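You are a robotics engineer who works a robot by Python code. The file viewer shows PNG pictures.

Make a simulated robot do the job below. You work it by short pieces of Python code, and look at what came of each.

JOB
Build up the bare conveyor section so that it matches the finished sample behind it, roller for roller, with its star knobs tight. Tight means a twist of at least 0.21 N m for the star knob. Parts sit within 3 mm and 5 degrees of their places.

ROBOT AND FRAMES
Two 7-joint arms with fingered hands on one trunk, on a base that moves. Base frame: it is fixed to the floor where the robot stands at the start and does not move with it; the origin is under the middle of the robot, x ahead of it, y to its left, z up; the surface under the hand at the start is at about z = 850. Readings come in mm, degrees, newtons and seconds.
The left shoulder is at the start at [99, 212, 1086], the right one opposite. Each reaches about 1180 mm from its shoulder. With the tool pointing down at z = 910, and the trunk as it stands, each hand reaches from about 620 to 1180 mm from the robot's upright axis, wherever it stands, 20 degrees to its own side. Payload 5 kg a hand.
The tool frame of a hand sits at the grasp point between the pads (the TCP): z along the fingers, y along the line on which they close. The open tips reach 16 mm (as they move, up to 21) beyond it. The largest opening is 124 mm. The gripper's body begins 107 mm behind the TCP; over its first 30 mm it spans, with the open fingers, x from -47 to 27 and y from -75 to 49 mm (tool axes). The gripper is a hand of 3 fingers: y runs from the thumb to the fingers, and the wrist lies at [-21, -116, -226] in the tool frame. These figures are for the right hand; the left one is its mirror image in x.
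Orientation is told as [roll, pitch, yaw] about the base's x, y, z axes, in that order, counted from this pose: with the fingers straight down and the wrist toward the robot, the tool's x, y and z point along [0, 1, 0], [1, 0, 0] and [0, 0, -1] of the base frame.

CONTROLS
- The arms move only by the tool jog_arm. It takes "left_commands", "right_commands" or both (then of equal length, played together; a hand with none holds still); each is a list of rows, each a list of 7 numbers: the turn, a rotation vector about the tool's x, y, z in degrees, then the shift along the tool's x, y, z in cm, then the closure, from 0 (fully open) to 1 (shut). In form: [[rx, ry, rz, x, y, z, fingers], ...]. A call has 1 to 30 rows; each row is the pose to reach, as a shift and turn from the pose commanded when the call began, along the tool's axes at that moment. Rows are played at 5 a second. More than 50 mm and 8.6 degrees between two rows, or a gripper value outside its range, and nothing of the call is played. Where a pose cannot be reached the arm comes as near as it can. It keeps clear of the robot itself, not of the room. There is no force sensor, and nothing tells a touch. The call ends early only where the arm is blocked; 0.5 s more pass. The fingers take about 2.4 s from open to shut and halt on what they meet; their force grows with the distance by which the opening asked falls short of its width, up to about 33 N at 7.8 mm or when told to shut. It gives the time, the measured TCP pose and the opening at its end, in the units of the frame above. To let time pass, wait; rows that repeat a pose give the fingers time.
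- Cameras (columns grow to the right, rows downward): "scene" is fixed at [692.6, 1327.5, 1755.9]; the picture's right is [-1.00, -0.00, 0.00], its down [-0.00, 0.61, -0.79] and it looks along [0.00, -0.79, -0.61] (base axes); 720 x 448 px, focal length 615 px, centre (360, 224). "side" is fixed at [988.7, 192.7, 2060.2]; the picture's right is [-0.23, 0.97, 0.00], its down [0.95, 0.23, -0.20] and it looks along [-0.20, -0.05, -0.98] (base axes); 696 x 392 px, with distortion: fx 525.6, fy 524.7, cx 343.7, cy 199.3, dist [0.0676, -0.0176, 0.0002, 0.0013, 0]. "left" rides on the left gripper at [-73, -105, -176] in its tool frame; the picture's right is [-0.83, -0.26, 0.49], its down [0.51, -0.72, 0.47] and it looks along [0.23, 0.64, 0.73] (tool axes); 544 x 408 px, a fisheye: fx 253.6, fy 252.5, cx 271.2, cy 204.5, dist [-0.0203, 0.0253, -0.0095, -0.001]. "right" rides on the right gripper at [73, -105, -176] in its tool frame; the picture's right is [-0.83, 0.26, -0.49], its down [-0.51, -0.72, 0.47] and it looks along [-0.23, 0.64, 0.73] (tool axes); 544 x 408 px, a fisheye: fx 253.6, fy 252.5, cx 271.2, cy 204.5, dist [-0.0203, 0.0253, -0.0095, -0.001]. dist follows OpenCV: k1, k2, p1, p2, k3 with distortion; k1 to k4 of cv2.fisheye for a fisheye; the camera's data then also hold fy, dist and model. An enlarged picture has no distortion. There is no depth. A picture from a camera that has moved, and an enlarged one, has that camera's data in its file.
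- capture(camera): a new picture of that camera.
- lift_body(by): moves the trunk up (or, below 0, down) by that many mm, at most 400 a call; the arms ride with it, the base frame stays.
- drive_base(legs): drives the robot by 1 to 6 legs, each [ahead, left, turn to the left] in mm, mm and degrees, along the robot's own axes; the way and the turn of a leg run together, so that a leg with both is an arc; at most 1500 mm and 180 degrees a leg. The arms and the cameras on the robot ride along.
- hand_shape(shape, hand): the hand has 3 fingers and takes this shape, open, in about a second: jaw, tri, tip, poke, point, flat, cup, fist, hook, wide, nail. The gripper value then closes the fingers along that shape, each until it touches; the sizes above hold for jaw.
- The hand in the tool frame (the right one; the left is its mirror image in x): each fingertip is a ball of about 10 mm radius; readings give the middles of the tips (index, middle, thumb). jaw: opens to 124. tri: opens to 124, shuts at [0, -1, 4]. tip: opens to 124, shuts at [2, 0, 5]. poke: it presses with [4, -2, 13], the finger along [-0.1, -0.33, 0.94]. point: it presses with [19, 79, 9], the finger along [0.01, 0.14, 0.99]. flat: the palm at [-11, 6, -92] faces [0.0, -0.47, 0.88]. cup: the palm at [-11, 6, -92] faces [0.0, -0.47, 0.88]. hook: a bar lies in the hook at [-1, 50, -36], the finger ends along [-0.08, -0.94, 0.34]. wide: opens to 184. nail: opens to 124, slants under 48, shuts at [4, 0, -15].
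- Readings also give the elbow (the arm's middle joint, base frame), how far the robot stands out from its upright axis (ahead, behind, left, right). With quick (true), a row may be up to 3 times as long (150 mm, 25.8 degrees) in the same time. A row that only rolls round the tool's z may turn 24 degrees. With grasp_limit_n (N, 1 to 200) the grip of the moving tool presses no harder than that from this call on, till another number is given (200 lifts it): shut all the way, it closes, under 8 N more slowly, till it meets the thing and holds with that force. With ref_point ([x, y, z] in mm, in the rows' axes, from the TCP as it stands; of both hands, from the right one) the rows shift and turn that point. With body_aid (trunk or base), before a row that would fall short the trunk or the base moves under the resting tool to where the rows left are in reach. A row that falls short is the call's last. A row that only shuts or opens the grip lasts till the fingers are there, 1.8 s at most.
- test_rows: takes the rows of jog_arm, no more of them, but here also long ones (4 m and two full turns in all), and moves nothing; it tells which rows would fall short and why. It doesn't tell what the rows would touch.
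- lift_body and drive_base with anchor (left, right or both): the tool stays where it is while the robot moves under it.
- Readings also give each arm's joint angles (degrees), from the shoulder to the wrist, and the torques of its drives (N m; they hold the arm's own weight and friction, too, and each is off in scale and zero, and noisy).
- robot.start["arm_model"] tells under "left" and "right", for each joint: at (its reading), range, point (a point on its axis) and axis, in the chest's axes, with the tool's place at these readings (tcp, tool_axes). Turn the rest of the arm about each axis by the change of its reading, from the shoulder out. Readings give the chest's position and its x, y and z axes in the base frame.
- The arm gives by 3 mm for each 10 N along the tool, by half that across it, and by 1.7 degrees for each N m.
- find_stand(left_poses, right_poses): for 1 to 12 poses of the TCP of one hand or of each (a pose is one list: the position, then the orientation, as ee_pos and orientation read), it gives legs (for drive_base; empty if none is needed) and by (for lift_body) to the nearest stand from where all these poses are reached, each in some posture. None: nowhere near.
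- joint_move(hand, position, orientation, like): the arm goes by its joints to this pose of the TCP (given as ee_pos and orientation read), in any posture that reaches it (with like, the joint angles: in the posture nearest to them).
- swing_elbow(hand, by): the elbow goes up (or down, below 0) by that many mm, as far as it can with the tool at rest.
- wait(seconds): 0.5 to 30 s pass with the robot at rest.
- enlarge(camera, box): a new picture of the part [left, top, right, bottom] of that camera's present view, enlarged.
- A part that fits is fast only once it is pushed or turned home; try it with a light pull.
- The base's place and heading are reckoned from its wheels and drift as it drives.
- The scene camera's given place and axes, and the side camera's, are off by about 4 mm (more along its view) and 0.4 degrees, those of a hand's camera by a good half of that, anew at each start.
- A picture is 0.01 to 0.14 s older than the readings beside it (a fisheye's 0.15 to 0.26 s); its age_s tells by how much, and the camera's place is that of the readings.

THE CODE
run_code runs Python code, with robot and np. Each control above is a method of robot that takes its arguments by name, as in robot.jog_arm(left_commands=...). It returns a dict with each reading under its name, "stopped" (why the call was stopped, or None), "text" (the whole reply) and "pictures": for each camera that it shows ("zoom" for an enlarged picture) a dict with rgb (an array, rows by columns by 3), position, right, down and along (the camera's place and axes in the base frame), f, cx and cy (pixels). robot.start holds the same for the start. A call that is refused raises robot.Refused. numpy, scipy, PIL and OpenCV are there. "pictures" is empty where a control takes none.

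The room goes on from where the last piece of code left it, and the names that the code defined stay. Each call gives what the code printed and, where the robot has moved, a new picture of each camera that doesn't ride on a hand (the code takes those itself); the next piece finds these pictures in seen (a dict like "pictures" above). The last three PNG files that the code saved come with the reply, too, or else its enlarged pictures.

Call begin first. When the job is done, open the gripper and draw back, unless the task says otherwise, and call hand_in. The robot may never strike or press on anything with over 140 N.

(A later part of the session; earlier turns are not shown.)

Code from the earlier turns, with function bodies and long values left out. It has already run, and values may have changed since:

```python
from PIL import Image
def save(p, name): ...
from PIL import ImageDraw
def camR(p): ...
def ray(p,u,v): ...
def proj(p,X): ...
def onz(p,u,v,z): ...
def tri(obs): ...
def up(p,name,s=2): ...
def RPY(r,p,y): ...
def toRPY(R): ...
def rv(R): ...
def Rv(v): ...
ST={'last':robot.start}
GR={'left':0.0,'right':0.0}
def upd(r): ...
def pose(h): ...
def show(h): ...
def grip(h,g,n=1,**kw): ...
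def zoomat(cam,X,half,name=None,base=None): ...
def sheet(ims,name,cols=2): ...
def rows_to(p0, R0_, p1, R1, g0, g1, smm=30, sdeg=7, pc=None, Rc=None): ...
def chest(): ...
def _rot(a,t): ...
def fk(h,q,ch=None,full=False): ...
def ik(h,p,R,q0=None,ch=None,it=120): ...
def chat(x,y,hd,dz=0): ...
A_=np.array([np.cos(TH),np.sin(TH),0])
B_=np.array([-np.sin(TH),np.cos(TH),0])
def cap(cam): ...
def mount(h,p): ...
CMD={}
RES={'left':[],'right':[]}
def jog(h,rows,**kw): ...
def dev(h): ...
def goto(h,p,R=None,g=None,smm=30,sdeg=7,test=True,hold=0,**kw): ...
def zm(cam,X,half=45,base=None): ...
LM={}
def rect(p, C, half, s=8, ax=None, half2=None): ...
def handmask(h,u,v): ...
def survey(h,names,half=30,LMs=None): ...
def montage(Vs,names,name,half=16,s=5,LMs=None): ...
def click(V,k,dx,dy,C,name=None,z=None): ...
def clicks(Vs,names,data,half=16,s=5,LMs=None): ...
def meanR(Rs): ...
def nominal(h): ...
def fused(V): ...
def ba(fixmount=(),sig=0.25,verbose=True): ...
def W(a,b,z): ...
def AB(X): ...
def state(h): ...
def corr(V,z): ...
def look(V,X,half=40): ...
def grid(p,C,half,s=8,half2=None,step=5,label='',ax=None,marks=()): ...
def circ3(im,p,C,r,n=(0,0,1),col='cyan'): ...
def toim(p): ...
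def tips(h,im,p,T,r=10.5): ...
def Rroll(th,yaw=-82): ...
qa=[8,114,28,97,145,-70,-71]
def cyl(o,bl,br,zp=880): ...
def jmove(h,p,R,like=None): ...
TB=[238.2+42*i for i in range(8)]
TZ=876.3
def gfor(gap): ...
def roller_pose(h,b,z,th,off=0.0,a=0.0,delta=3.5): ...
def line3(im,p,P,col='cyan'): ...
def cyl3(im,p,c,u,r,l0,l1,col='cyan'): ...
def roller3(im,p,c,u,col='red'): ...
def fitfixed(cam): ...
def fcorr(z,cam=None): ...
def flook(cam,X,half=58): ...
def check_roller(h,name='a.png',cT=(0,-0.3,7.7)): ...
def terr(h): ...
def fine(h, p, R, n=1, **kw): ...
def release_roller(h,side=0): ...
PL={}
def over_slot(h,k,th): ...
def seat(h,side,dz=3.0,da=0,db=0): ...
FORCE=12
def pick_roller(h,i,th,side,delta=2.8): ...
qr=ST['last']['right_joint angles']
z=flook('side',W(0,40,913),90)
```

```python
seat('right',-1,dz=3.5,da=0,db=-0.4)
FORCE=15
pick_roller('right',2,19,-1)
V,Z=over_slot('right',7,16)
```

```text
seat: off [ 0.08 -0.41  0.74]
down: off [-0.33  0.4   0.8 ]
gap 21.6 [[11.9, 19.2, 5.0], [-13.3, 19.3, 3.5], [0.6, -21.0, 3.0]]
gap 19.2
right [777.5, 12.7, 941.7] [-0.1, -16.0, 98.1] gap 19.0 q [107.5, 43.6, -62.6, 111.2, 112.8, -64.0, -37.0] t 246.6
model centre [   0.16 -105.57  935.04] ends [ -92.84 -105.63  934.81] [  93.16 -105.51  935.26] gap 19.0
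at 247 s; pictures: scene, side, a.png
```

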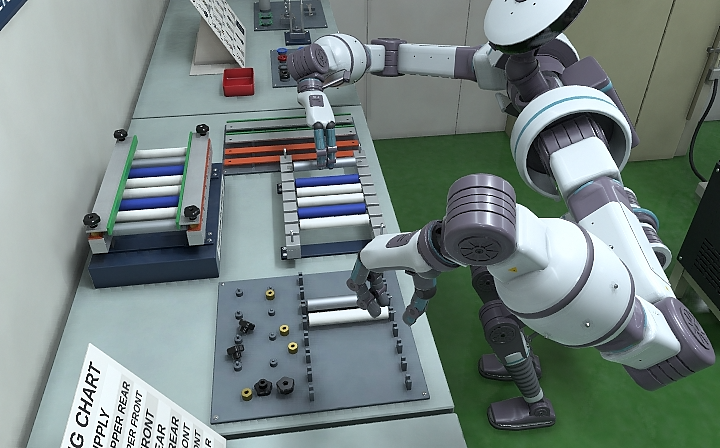

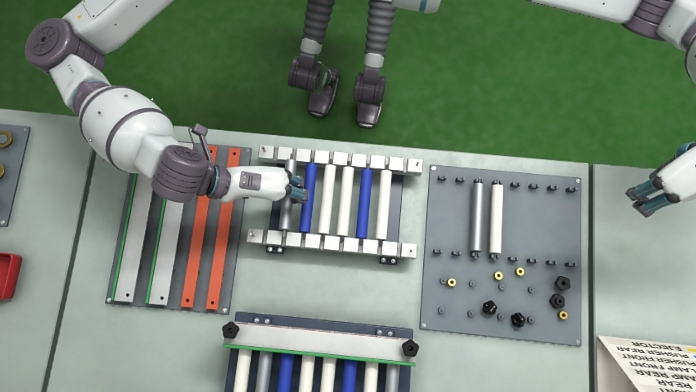

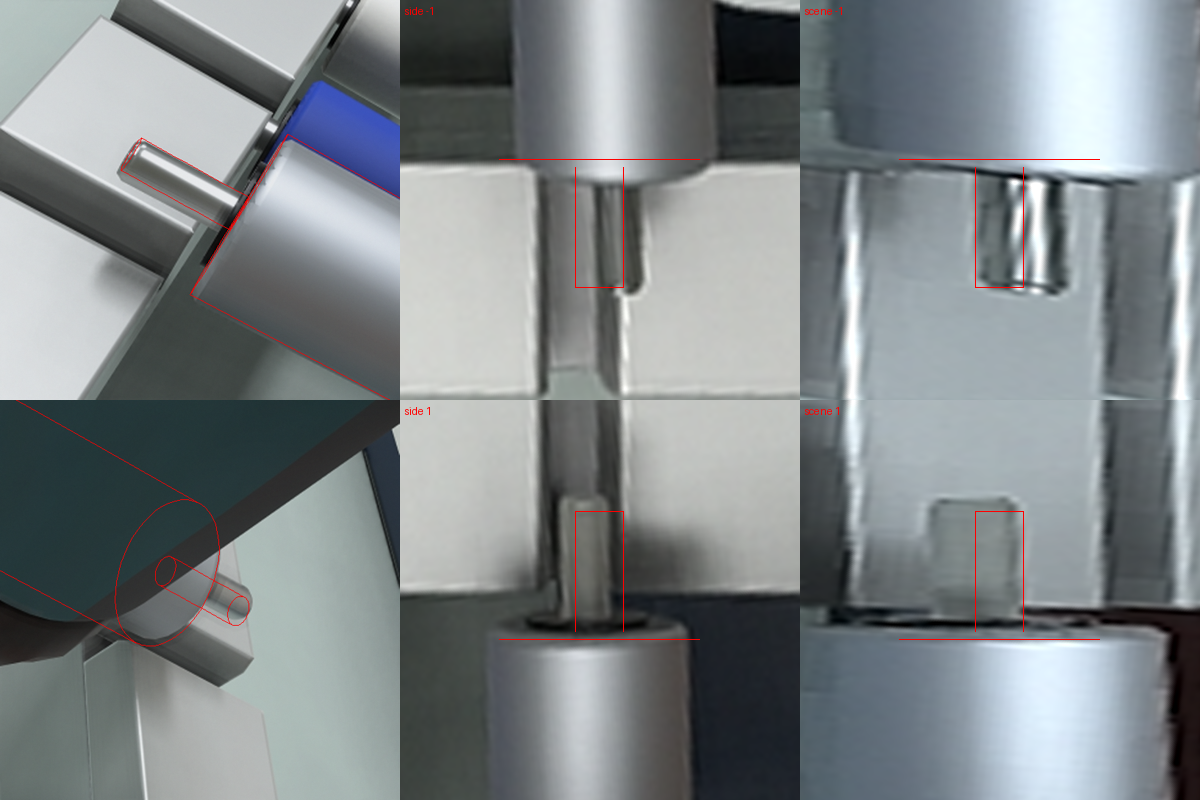

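```python
def turn_about(h,c,w,shift=(0,0,0),**kw):
    p,R=CMD[h]; Q=Rv(w); p1=np.array(c)+Q@(p-c)+np.array(shift); goto(h,p1,Q@R,hold=1,**kw); return p1-p
c=W(0,-105,935)
PL['right']=PL['right']+turn_about('right',c,np.array([0,0,-1.45])-0.3*B_,0.8*B_-0.5*A_)
V,Z=check_roller('right',cT=(0,-0.3,7.2))
```

```text
model centre [  -0.31 -104.44  935.69] ends [ -93.28 -102.29  935.52] [  92.67 -106.6   935.85] gap 19.0
at 247 s; pictures: scene, side, a.png
```

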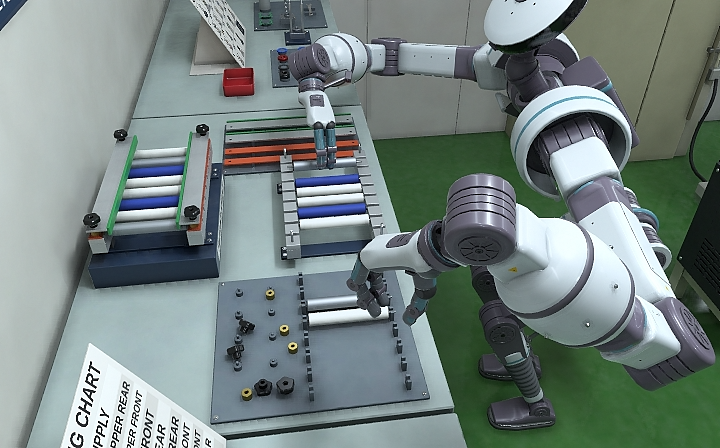

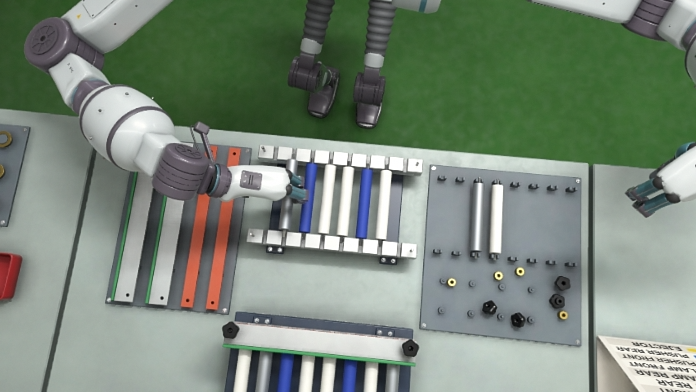

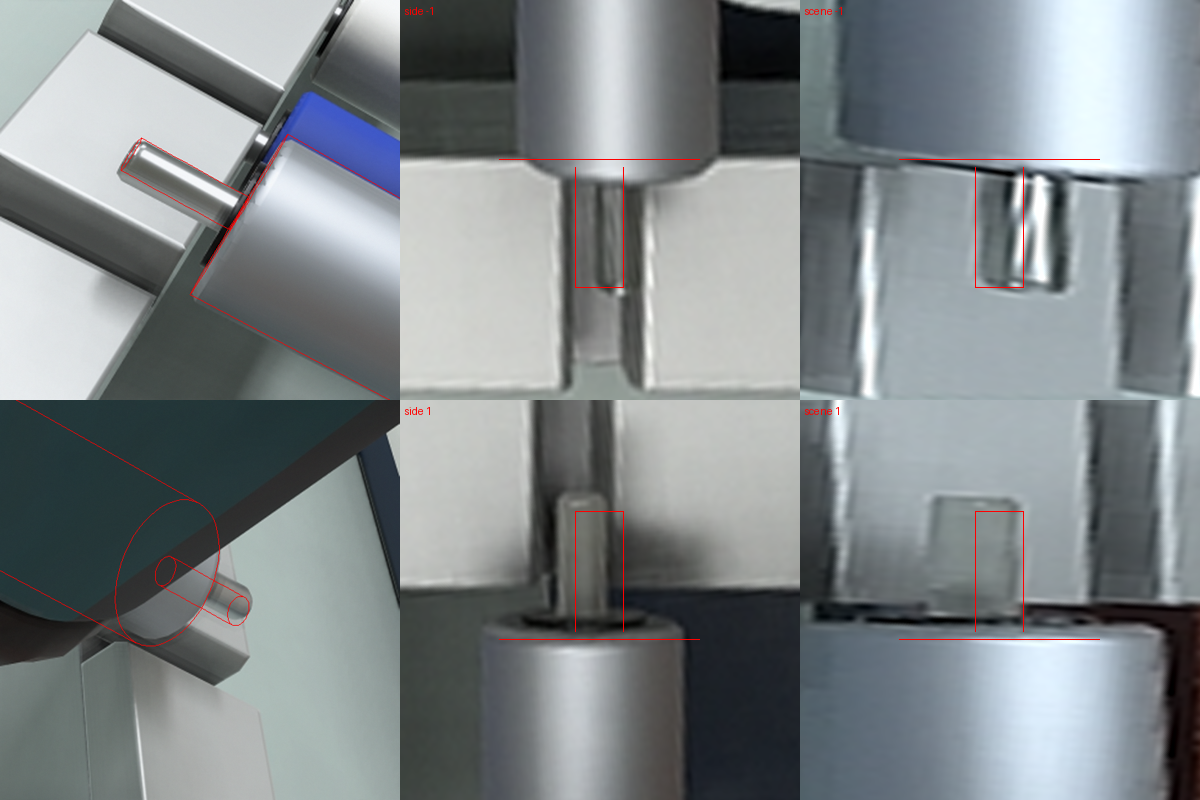

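```python
seat('right',-1,dz=3.0,da=-0.5,db=-0.5)
pick_roller('right',3,19,-1)
V,Z=over_slot('right',1,-18)
```

```text
seat: off [-0.09  0.33 -0.09]
goto off by [-1.81 -0.06 -3.8 ] [-0.41  0.04 -0.07]
goto off by [-2.21 -0.76 -1.92] [-0.22  0.16 -0.04]
down: off [ 0.49 -0.76 -0.61]
gap 23.7 [[12.0, 19.4, 4.0], [-11.7, 20.0, 3.9], [0.4, -18.9, 2.6]]
gap 23.8
right [741.6, 267.8, 941.5] [0.1, 18.1, 97.9] gap 23.4 q [130.9, 3.8, -83.6, 91.9, 98.4, -77.9, -9.4] t 265.4
model centre [  0.05 147.52 935.18] ends [-92.95 147.54 935.34] [ 93.05 147.5  935.01] gap 23.4
at 265 s; pictures: scene, side, a.png
```

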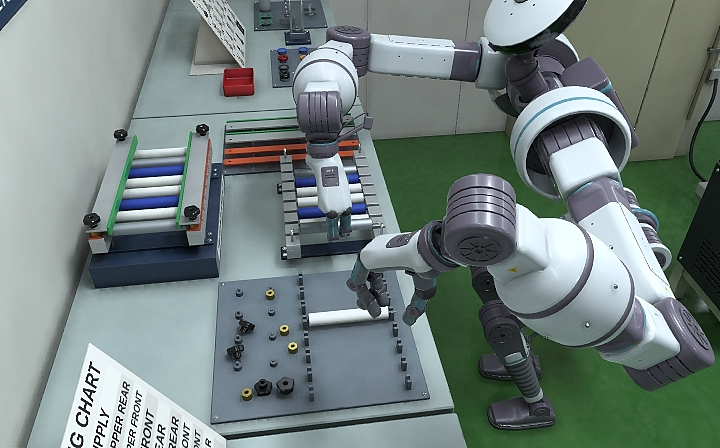

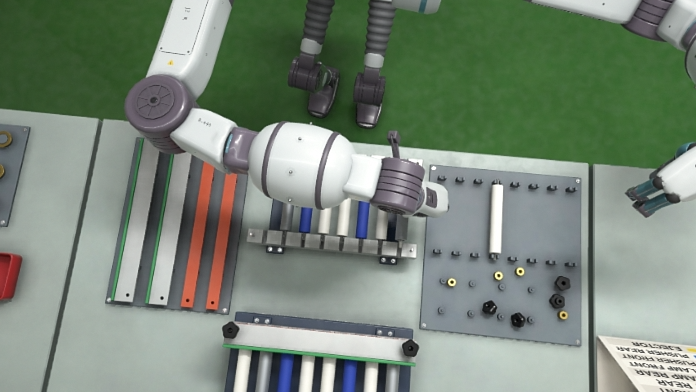

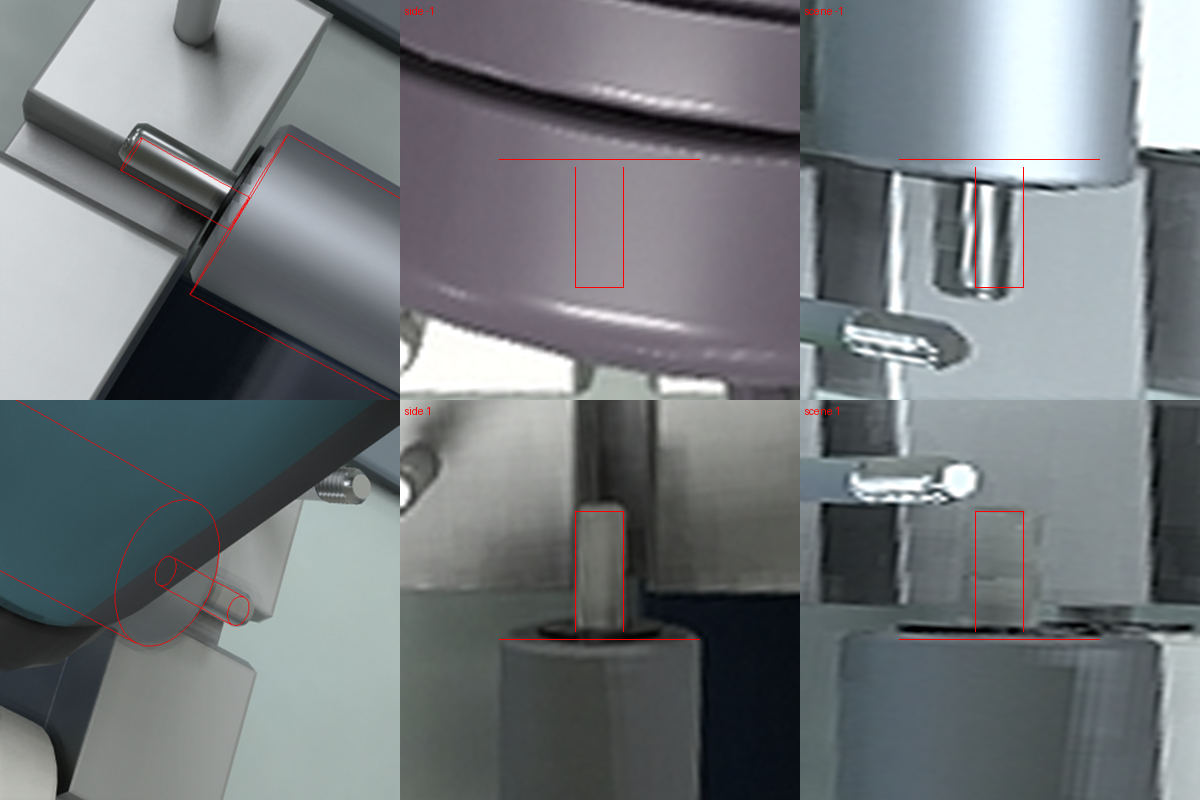

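```python
PL['right']=PL['right']+turn_about('right',W(0,147,935),np.array([0,0,0.7]),-1.3*B_)
seat('right',1,dz=4.2)
FORCE=12
pick_roller('right',4,5,0,delta=1.5)
V,Z=over_slot('right',8,18)
```

```text
seat: off [ 0.95 -0.36 -0.05]
goto off by [-1.87 -0.09 -3.21] [ 0.04 -0.13 -0.13]
down: off [-0.51 -0.26  0.16]
gap 19.2 [[13.4, 19.8, 4.6], [-11.9, 19.5, 5.1], [-0.1, -19.6, 2.4]]
goto off by [-1.57  1.71 -2.41] [-0.05 -0.14 -0.13]
goto off by [-2.64  1.48 -1.5 ] [-0.05 -0.14 -0.13]
gap 19.2
right [783.4, -30.1, 941.8] [-0.2, -17.7, 98.0] gap 18.2 q [113.4, 50.2, -71.6, 110.6, 122.5, -59.2, -46.1] t 287.6
model centre [   0.23 -147.17  934.59] ends [ -92.77 -147.08  934.35] [  93.23 -147.26  934.84] gap 18.2
at 288 s; pictures: scene, side, a.png
```

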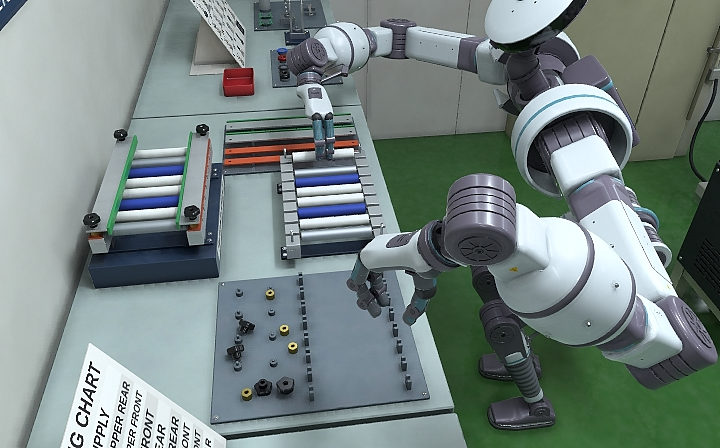

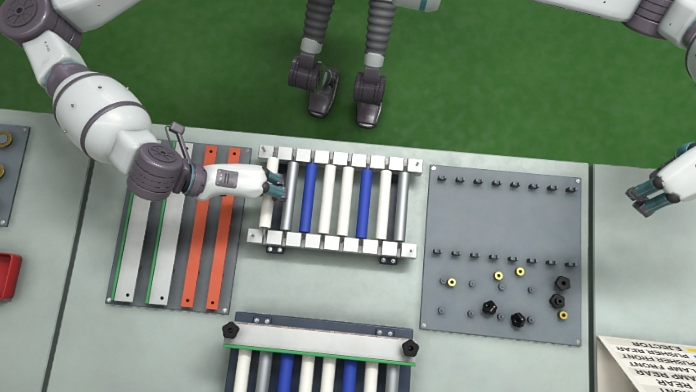

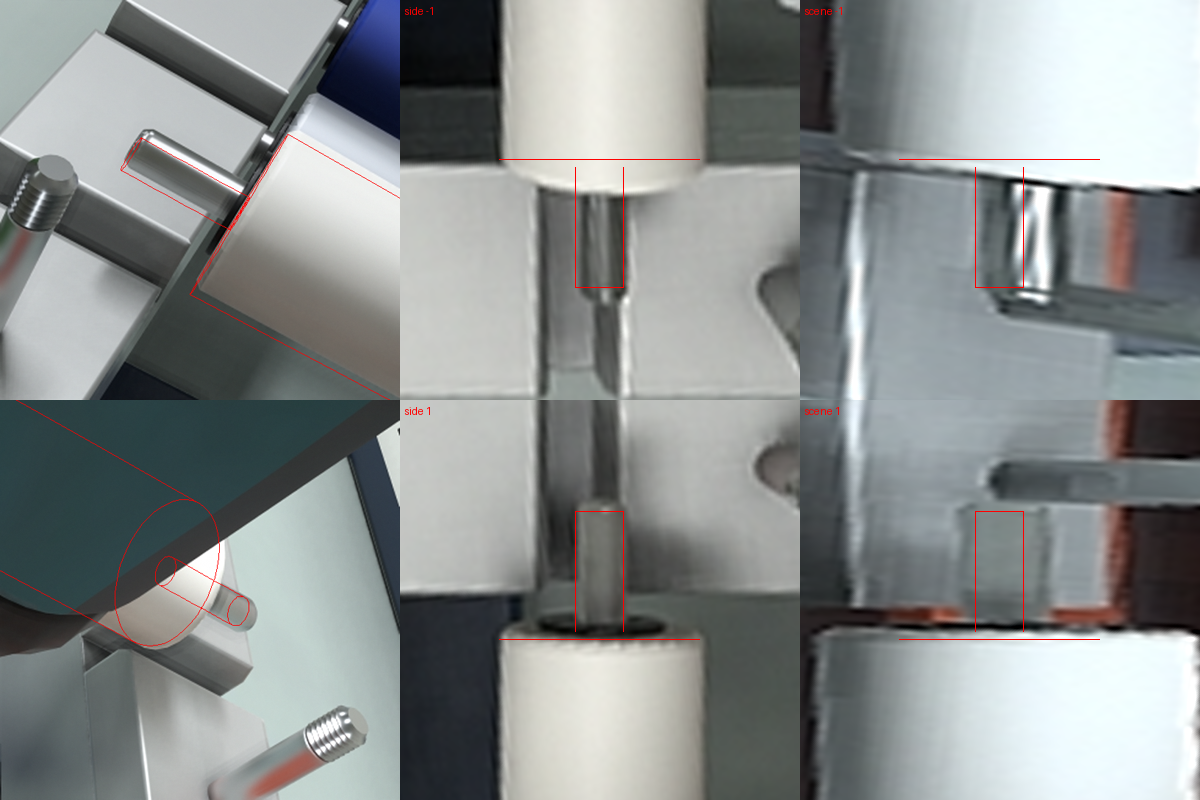

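```python
seat('right',-1,dz=2.8,db=0.2,da=-0.3)
goto('right',W(75,-330,1020),Rroll(0,70)); show('right')
z=flook('side',W(0,0,913),110); z2=flook('scene',W(170,0,940),175)
sheet([z,z2],'a.png')
V=state('right'); up(V['p'],'b.png')
```

```text
seat: off [-0.4  -0.05  1.14]
right [882.9, -197.5, 1020.6] [0.0, 0.1, 70.1] gap 27.9 q [128.5, 56.2, -76.0, 100.5, 110.1, -72.2, -25.1] t 294.3
at 294 s; pictures: scene, side, a.png, b.png
```

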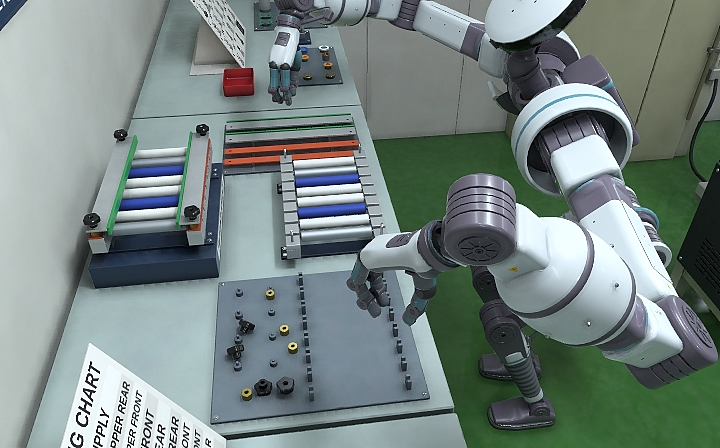

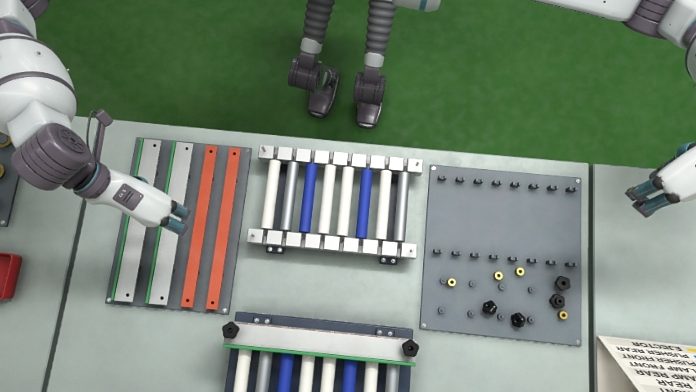

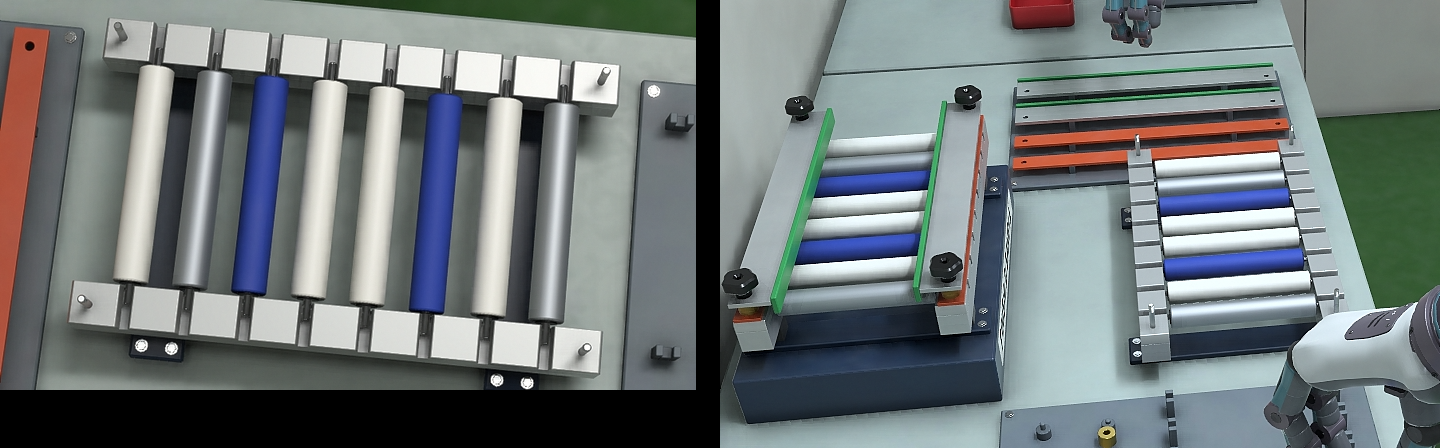

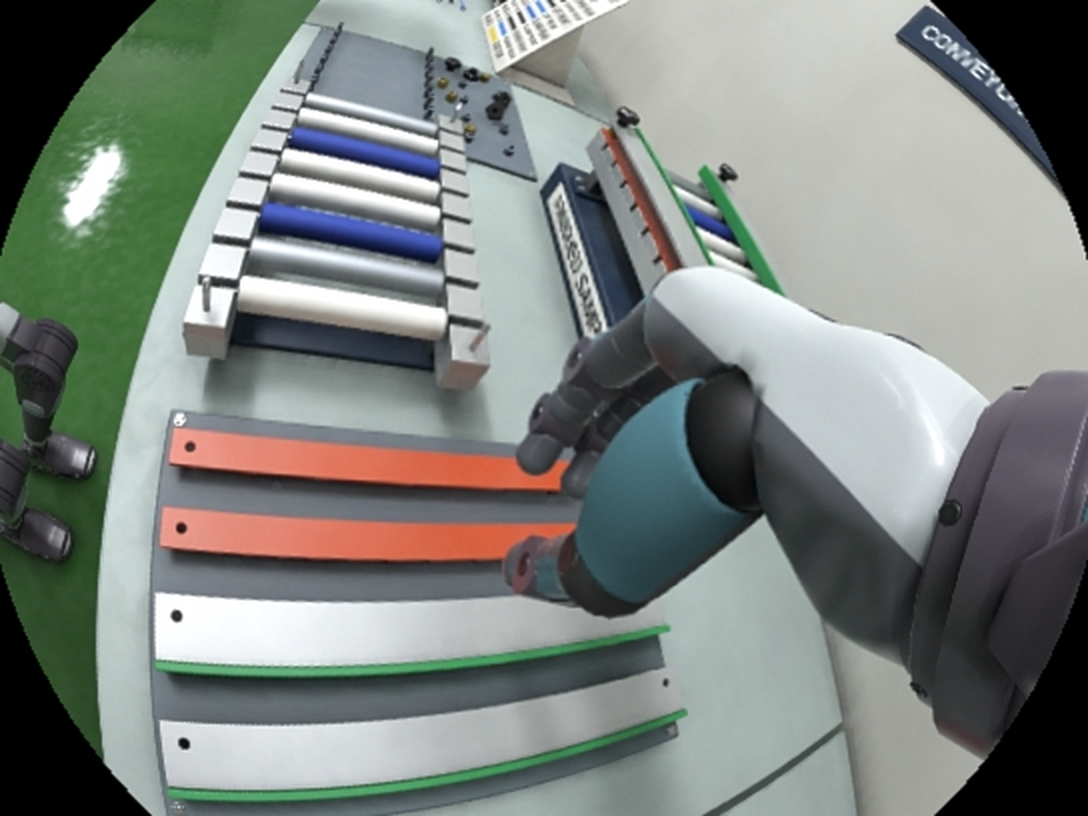

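```python
zs=[look(V,W(-97,-275,875),70),look(V,W(-97,-410,879),70),look(V,W(247,-440,879),40)]
zf=flook('side',W(247,-400,879),58); zc=flook('scene',W(247,-360,875),60)
sheet([grid(zs[0],W(-85,-277,874.5),50,7,32,label='o near'),grid(zs[1],W(-85,-410,879),70,5,45,label='g near'),grid(zf,W(235,-410,879),70,5,45,label='g far side'),toim(zc)],'a.png')
print(AB(V['pc']['position']))
def sweep(h,p,y0,q0,ch=None,lo=-200,hi=260,Rf=None):
    Rf=Rf or (lambda y:RPY(0,0,y))
    q,e,m=ik(h,p,Rf(y0),q0,ch); out={y0:(round(e),round(m))}
    for s in (1,-1):
        qq=q.copy(); y=y0
        while lo<y<hi:
            y+=15*s; qq,e,m=ik(h,p,Rf(y),qq,ch,it=40); 
            if e>2: break
            out[y]=(round(e),round(m))
    return ' '.join(f'{y}:{out[y][1]}' for y in sorted(out))
qr=ST['last']['right_joint angles']
for nm,p in [('o1',W(75,-250,877)),('g1',W(75,-368,882)),('g2',W(75,-445,882)),('far',W(97,0,960)),('near',W(-97,0,960))]:
    print(nm,'R',sweep('right',p,53,qr)); 
    if nm in('far','near','o1'): print(nm,'L',sweep('left',p,-52,qa))
```

```text
[ -39.94 -389.53 1197.04]
o1 R -112:1 -97:8 -82:15 -67:16 -52:18 -37:21 -22:24 -7:23 8:23 23:25 38:28 53:32 68:37 83:42 98:37 113:31 128:26 143:21 158:17 173:14 188:11 203:9 218:7
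o1 L -52:0
g1 R -112:6 -97:12 -82:13 -67:15 -52:18 -37:23 -22:25 -7:25 8:26 23:28 38:32 53:37 68:42 83:38 98:32 113:27 128:22 143:17 158:13 173:10 188:8 203:6 218:1
g2 R -127:3 -112:11 -97:11 -82:13 -67:16 -52:19 -37:25 -22:27 -7:28 8:30 23:33 38:37 53:42 68:42 83:35 98:29 113:24 128:19 143:14 158:11 173:8 188:6 203:4
far R -112:2 -97:9 -82:13 -67:14 -52:16 -37:19 -22:22 -7:26 8:30 23:35 38:36 53:39 68:43 83:43 98:39 113:34 128:28 143:22 158:16 173:11 188:7 203:5 218:3 233:1
far L -157:2 -142:5 -127:9 -112:13 -97:16 -82:19 -67:20 -52:21 -37:20 -22:19 -7:17 8:14 23:10 38:6 53:2
near R -67:4 -52:12 -37:15 -22:15 -7:12 8:10 23:9 38:9 53:11 68:14 83:18 98:22 113:27 128:31 143:30 158:25 173:21 188:17 203:14 218:12 233:10 248:8 263:5
near L -202:2 -187:5 -172:9 -157:13 -142:17 -127:20 -112:20 -97:16 -82:11 -67:7 -52:3 -37:0
at 294 s; pictures: a.png
```

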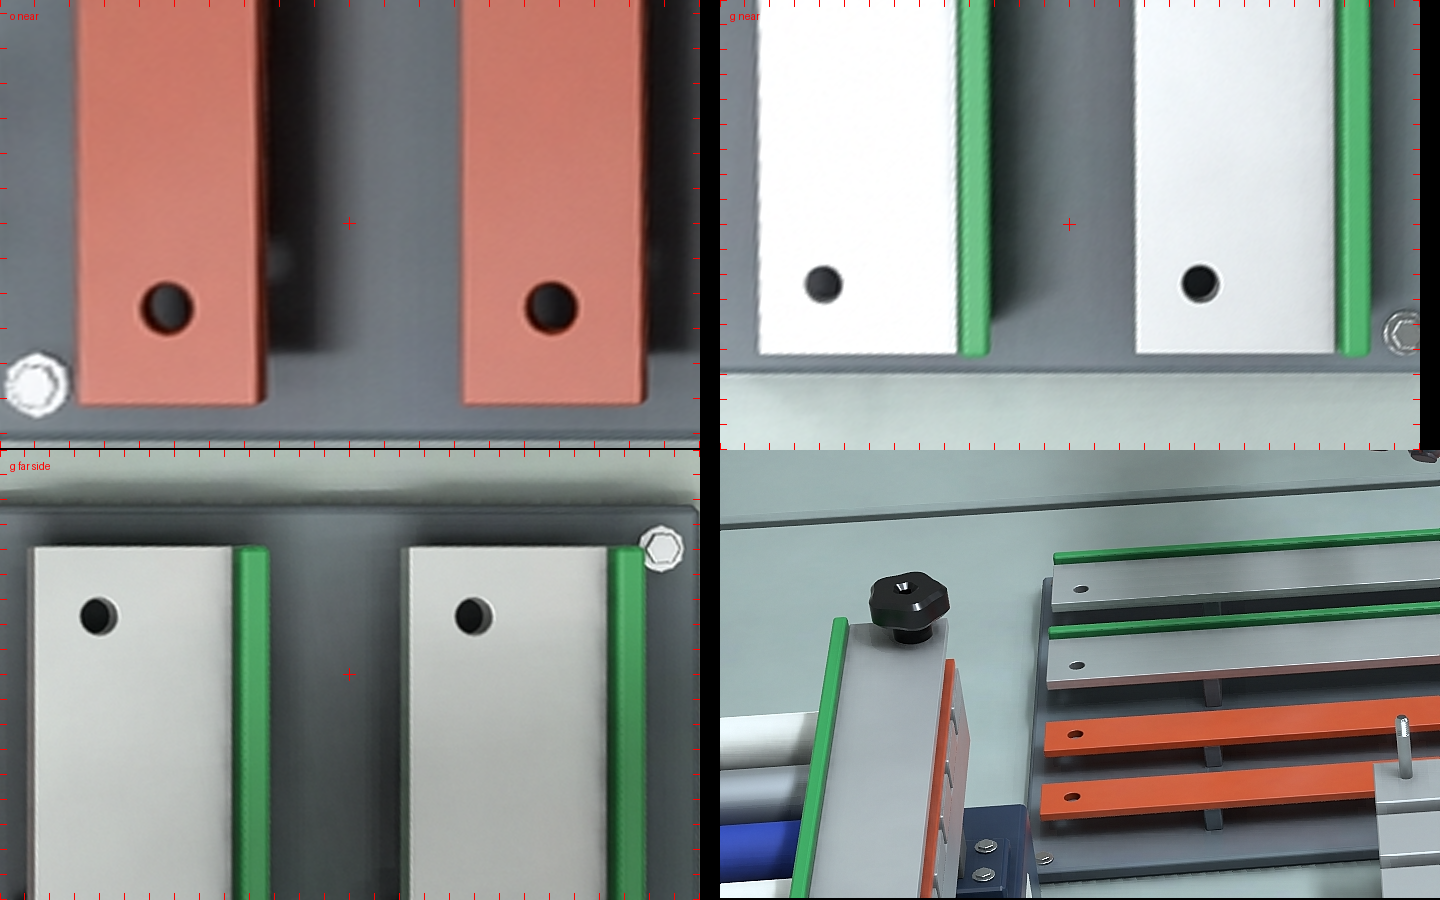

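```python
from scipy import ndimage as ndi
def findcirc(z,C,r,search=6,s=10,ax=None,sign=0,extra=None):
    half=search+max(r,extra or 0)+2; im=rect(z,C,half,s,ax).astype(np.float32); g=ndi.gaussian_filter(im,(1.5,1.5,0))
    gx=np.gradient(g,axis=1); gy=np.gradient(g,axis=0); n=im.shape[0]; c=(n-1)/2
    t=np.linspace(0,2*np.pi,72,endpoint=False); m=int(search*s); ci=int(round(c)); acc=np.zeros((2*m+1,2*m+1))
    for rr in [r]+([extra] if extra else []):
        for a in t:
            x=int(round(rr*s*np.cos(a))); y=int(round(rr*s*np.sin(a)))
            sl=(slice(ci+y-m,ci+y+m+1),slice(ci+x-m,ci+x+m+1)); d=gx[sl]*np.cos(a)+gy[sl]*np.sin(a)
            v=np.linalg.norm(d,axis=2) if sign==0 else np.maximum(0,sign*d.mean(2)); acc+=np.sqrt(v)
    acc=ndi.gaussian_filter(acc,1); j,i=np.unravel_index(acc.argmax(),acc.shape); dx,dy=(i-m+ci-c)/s,(j-m+ci-c)/s
    e1,e2=ax if ax is not None else (-B_,-A_)
    I=Image.fromarray(im.astype(np.uint8)); d=ImageDraw.Draw(I)
    for rr in [r]+([extra] if extra else []): d.ellipse([c+(dx-rr)*s,c+(dy-rr)*s,c+(dx+rr)*s,c+(dy+rr)*s],outline='cyan')
    d.line([c-5,c,c+5,c],fill='red'); d.line([c,c-5,c,c+5],fill='red')
    return np.array(C)+dx*e1+dy*e2,I
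def tri3(obs):
    A=np.zeros((3,3)); b=np.zeros(3); L=[]
    for o in obs:
        z,X=o[:2]; w=o[2] if len(o)>2 else 1
        d=X-z['position']; d=d/np.linalg.norm(d); M=np.eye(3)-np.outer(d,d); A+=w*M; b+=w*M@z['position']; L.append((M,z['position']))
    X=np.linalg.solve(A,b); return X,np.array([np.linalg.norm(M@(X-o)) for M,o in L])
def hole2(C,r=3.85,search=6,cams=('side','scene'),V=None,sign=0):
    obs=[];ims=[]
    for cam in cams:
        z=flook(cam,C) if cam in('side','scene') else look(V,C,30)
        X,I=findcirc(z,C,r,search,sign=sign); obs.append((z,X)); ims.append(I)
    X,e=tri3(obs) if len(obs)>1 else (obs[0][1],np.zeros(1))
    return X,e,ims,obs
ims=[]
for nm,C in [('o1f',W(246.8,-249.8,874.5)),('o2f',W(246.8,-304.8,874.5)),('g1f',W(246.8,-359.7,879)),('g2f',W(246.8,-434.8,879)),('o2n',W(-97,-304.8,874.5)),('g1n',W(-97,-359.7,879)),('g2n',W(-97,-434.8,879))]:
    X,e,I,o=hole2(C); print(nm,AB(X),e); ims+=I
for k in ['FL','FR','NR']:
    C=LM[k].copy(); C[2]=949; X,e,I,o=hole2(C,1.9,6); print(k,AB(X),e); ims+=I
sheet(ims,'a.png',6)
```

```text
o1f [ 246.8  -249.78  874.52] [0.1 0.1]
o2f [ 246.76 -304.83  874.37] [0.06 0.06]
g1f [ 246.77 -359.67  879.36] [0.07 0.07]
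g2f [ 246.72 -434.68  879.28] [0.03 0.03]
o2n [ -97.08 -304.75  873.99] [0.03 0.03]
g1n [ -97.09 -359.76  878.84] [0.04 0.04]
g2n [ -97.19 -434.77  878.84] [0.04 0.04]
FL [ 96.98 171.69 950.02] [0.09 0.09]
FR [  96.88 -172.16  949.81] [0.05 0.05]
NR [ -98.26 -172.83  945.58] [0.05 0.05]
at 294 s; pictures: a.png
```

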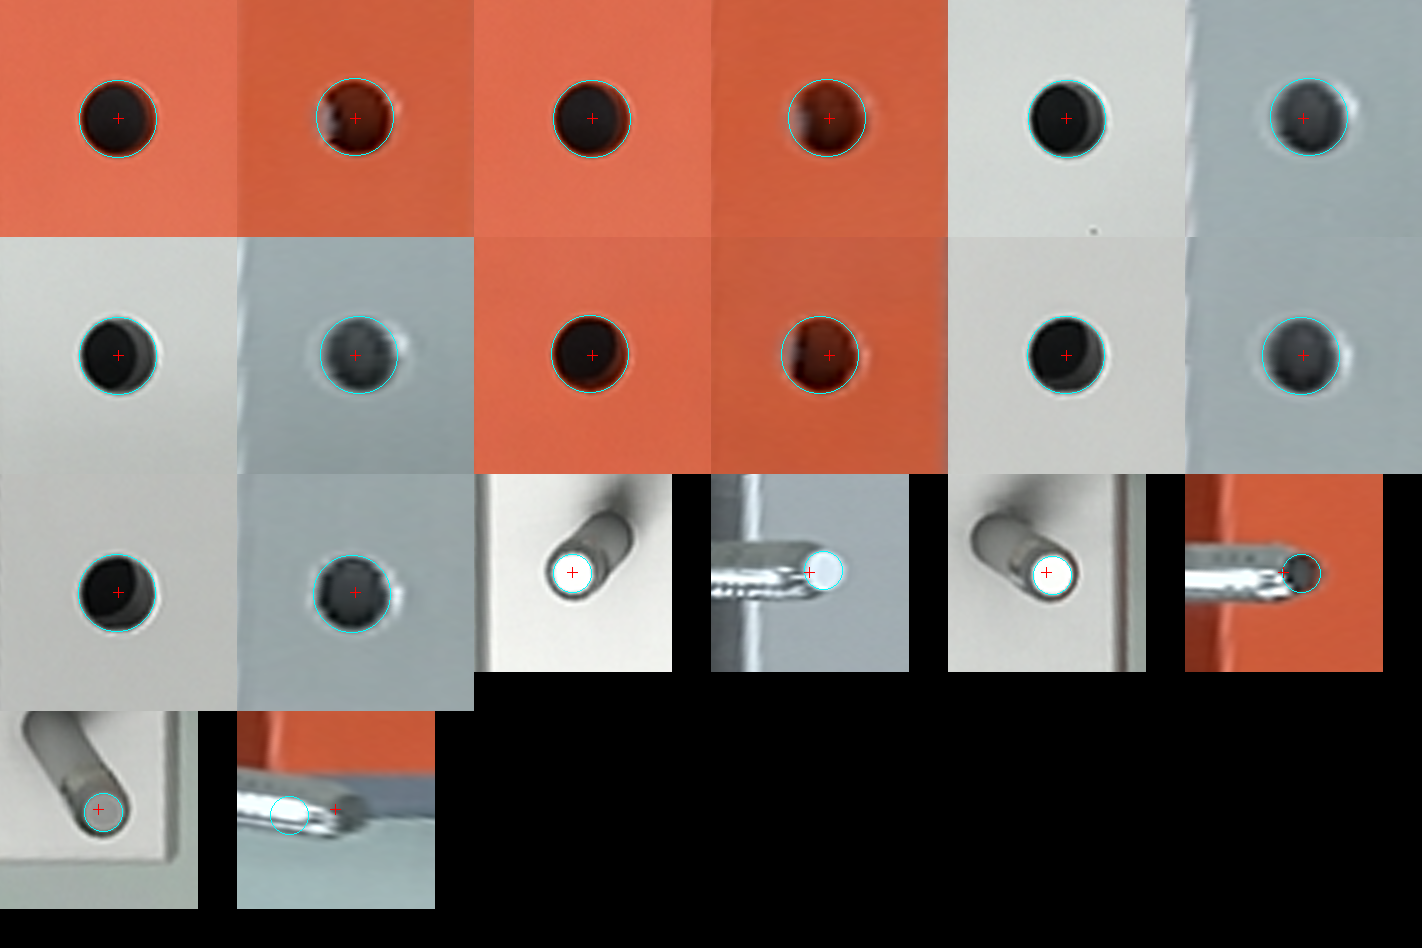

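```python
def state(h,wait=0.5):
    if wait: upd(robot.wait(seconds=wait))
    p=cap(h); r=ST['last']
    V={'h':h,'p':p,'pose':pose(h),'cmd':CMD[h],'fk':fk(h,r[h+'_joint angles']),'z':{}}
    V['T']=fused(V); V['pc']=corr(V,p); return V
def bar_pose(C,yaw,phi=-3.5):
    R=RPY(0,0,yaw)@Rv([phi,0,0]); return np.array(C)-R@np.array([0,0,3.3]),R
def pick_bar(h,C,width,phi=-3.5,yaw=98,off=0.0,op=7):
    p,R=bar_pose(C,yaw,phi); p=p+B_*off
    goto(h,[p[0],p[1],990],R,g=gfor(width+op))
    e,w=fine(h,p+[0,0,22],R); R=CMD[h][1]
    goto(h,p-e,R,smm=5,hold=1); d=terr(h)[0]-e; print('down: off',d,ST['last'][h+'_finger_gap'],ST['last'][h+'_fingertips'])
    return p-e,R
Cb=W(74.85,-249.75,872.6)
p,R=pick_bar('right',Cb,26)
V=state('right'); z=look(V,Cb,50); im=toim(z); tips('right',im,z,V['T'],9.5)
sheet([im,flook('scene',Cb,60),flook('side',Cb,58)],'a.png')
```

```text
down: off [ 1.27 -1.15  3.12] 31.4 [[13.0, 26.0, 4.8], [-12.5, 26.0, 4.5], [0.3, -27.0, 3.3]]
at 301 s; pictures: scene, side, a.png
```

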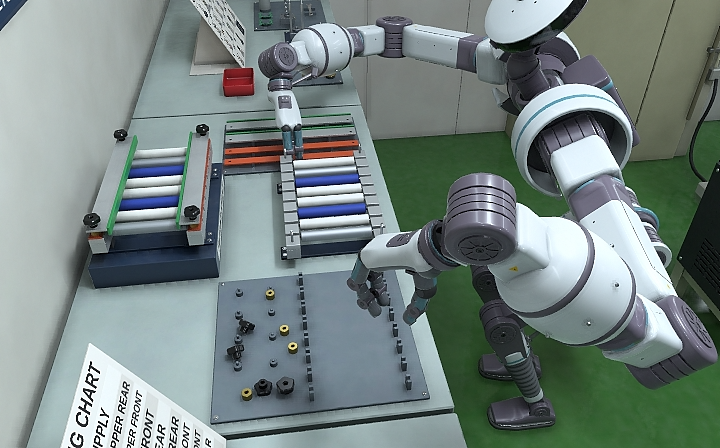

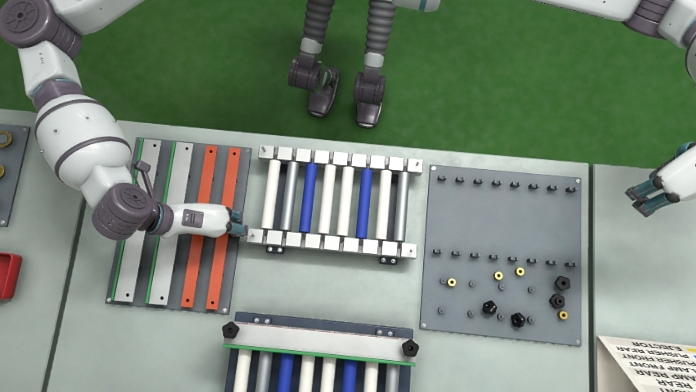

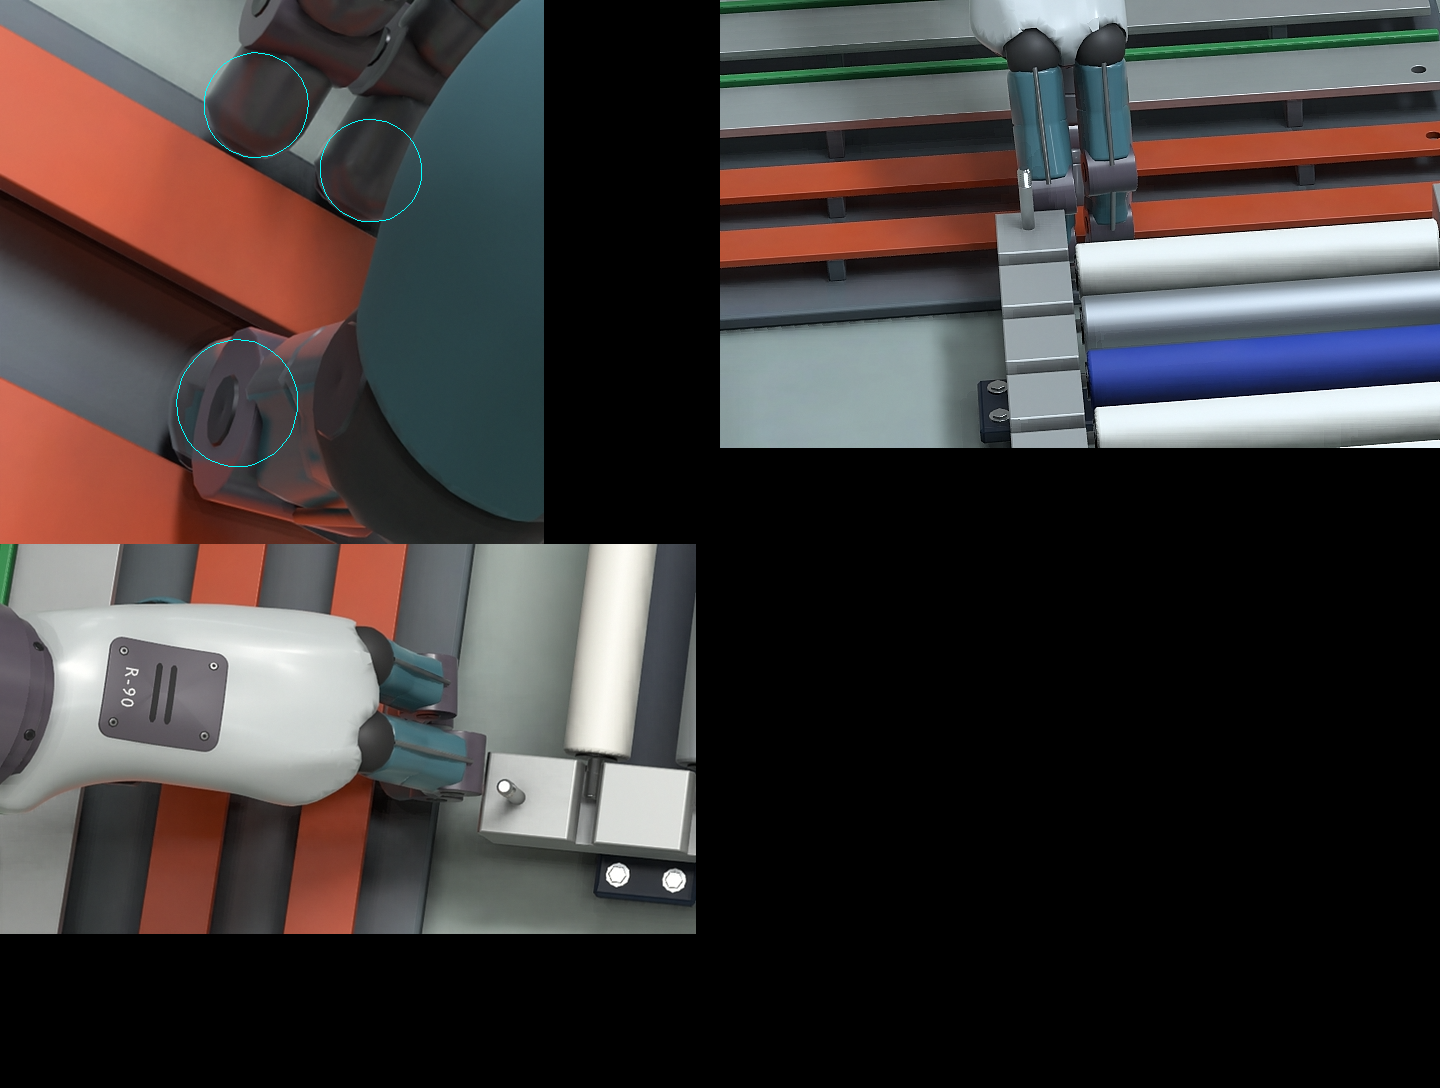

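```python
p,R=CMD['right']; goto('right',p+[0,0,20]-B_*1.5,R,smm=7); goto('right',p+[0,0,60]-B_*2,R,smm=15); goto('right',W(75,-290,1000),R)
goto('right',W(75,-290,1000),[0,0,8]); goto('right',W(75,-270,1000),[0,0,-82]); show('right'); print(ST['last']['right_elbow'])
for nm,C in [('o1f',W(246.8,-249.8,874.5)),('o2f',W(246.8,-304.8,874.5))]:
    X,e,I,o=hole2(C,cams=('scene',)); print(nm,AB(X),e)
V=state('right'); up(V['p'],'a.png',1)
```

```text
right [875.0, -137.7, 1000.4] [0.3, -0.4, -81.9] gap 32.7 q [155.4, 28.7, -112.2, 102.5, 94.1, -110.1, 146.8] t 310.0
[632.2, -409.1, 1301.3]
o1f [ 246.9 -249.8  874.5] [0.]
o2f [ 246.8 -304.7  874.5] [0.]
at 310 s; pictures: scene, side, a.png
```

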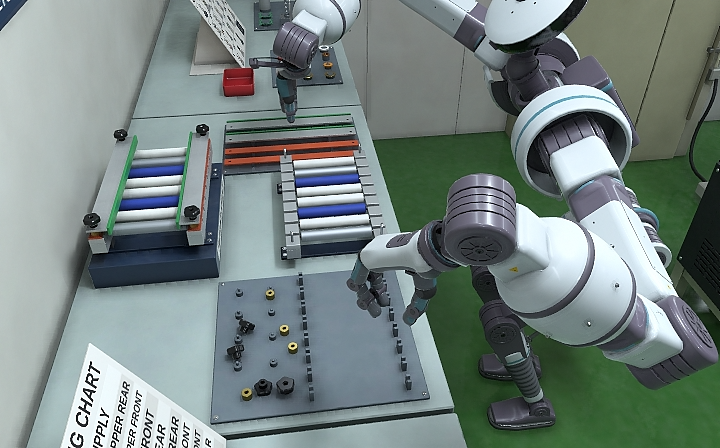

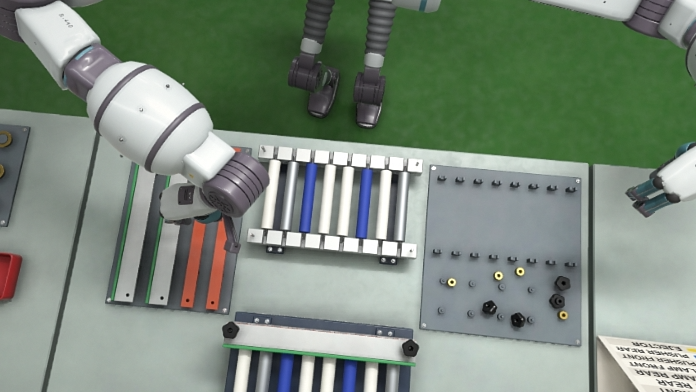

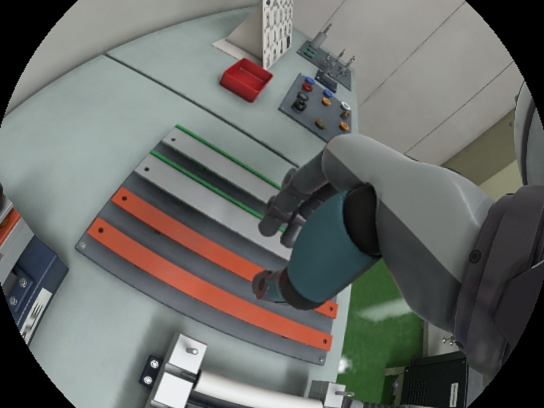

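```python
p,R=pick_bar('right',Cb,26,yaw=-82,off=0.5)
V=state('right'); z=look(V,Cb,50); im=toim(z); tips('right',im,z,V['T'],9.5)
print([AB(V['T'][0]+V['T'][1]@np.array(t)) for t in ST['last']['right_fingertips']])
sheet([im,flook('scene',Cb+[0,0,30],60)],'a.png')
```

```text
down: off [0.06 0.95 1.03] 31.8 [[13.2, 25.7, 5.4], [-12.8, 25.9, 5.3], [-1.4, -28.3, 3.7]]
[array([  88.24, -274.05,  872.68]), array([  62.24, -274.36,  872.63]), array([  75.03, -222.  ,  871.15])]
at 316 s; pictures: scene, side, a.png
```

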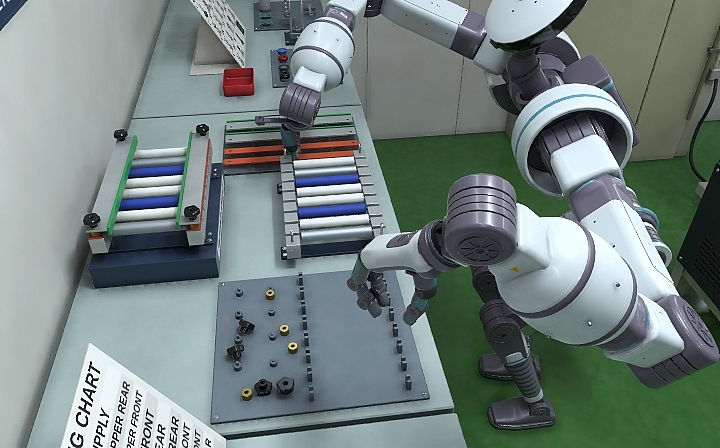

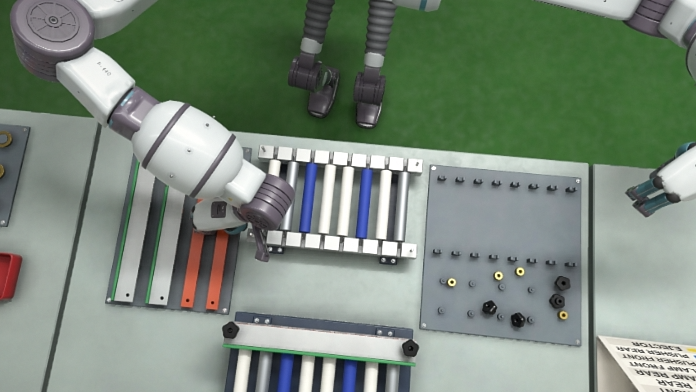

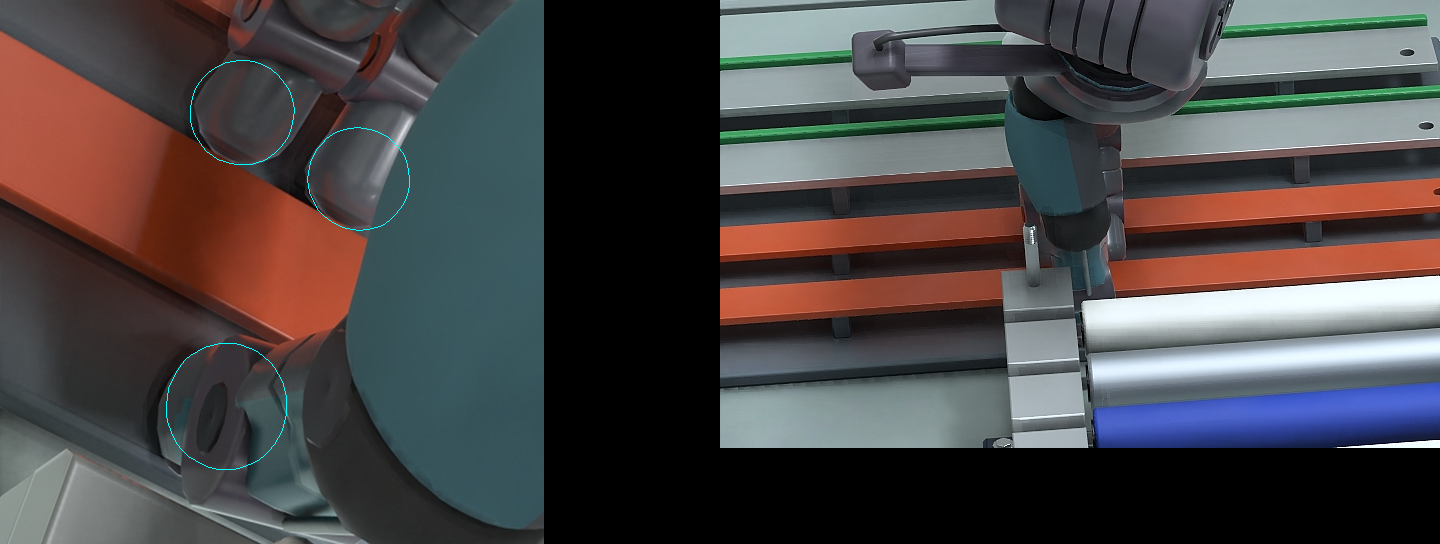

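```python
p,R=CMD['right']; goto('right',p-B_*0.9+[0,0,0.3],R,g=gfor(27),test=False)
r=grip('right',1.0,2,grasp_limit_n=22); print(r['right_finger_gap'],r['right_fingertips'])
goto('right',CMD['right'][0]+[0,0,25],R,smm=5,hold=1); r=ST['last']; print(r['right_finger_gap'],r['right_fingertips'])
V=state('right'); ims=[]
for C in [W(246.8,-249.8,899.5),W(-97,-249.8,899.5)]:
    X,e,I,o=hole2(C,search=9,cams=('side','scene','right'),V=V); print(AB(X),e,[AB(x[1]) for x in o]); ims+=I
sheet(ims,'a.png',3)
```

```text
23.4 [[12.4, 19.3, 5.4], [-13.0, 20.3, 3.6], [0.6, -20.7, 2.6]]
23.3 [[12.4, 19.3, 5.4], [-12.1, 19.7, 4.7], [0.6, -20.7, 2.6]]
[ 246.75 -249.69  898.47] [0.29 0.08 0.34] [array([ 246.6, -249.7,  899.5]), array([ 246.6, -248.1,  899.5]), array([ 246.2, -248.6,  899.5])]
[ -94.92 -245.51  899.97] [4.11 1.7  4.13] [array([ -95. , -241.4,  899.5]), array([ -96.7, -247.8,  899.5]), array([ -94.1, -249.7,  899.5])]
at 320 s; pictures: scene, side, a.png
```

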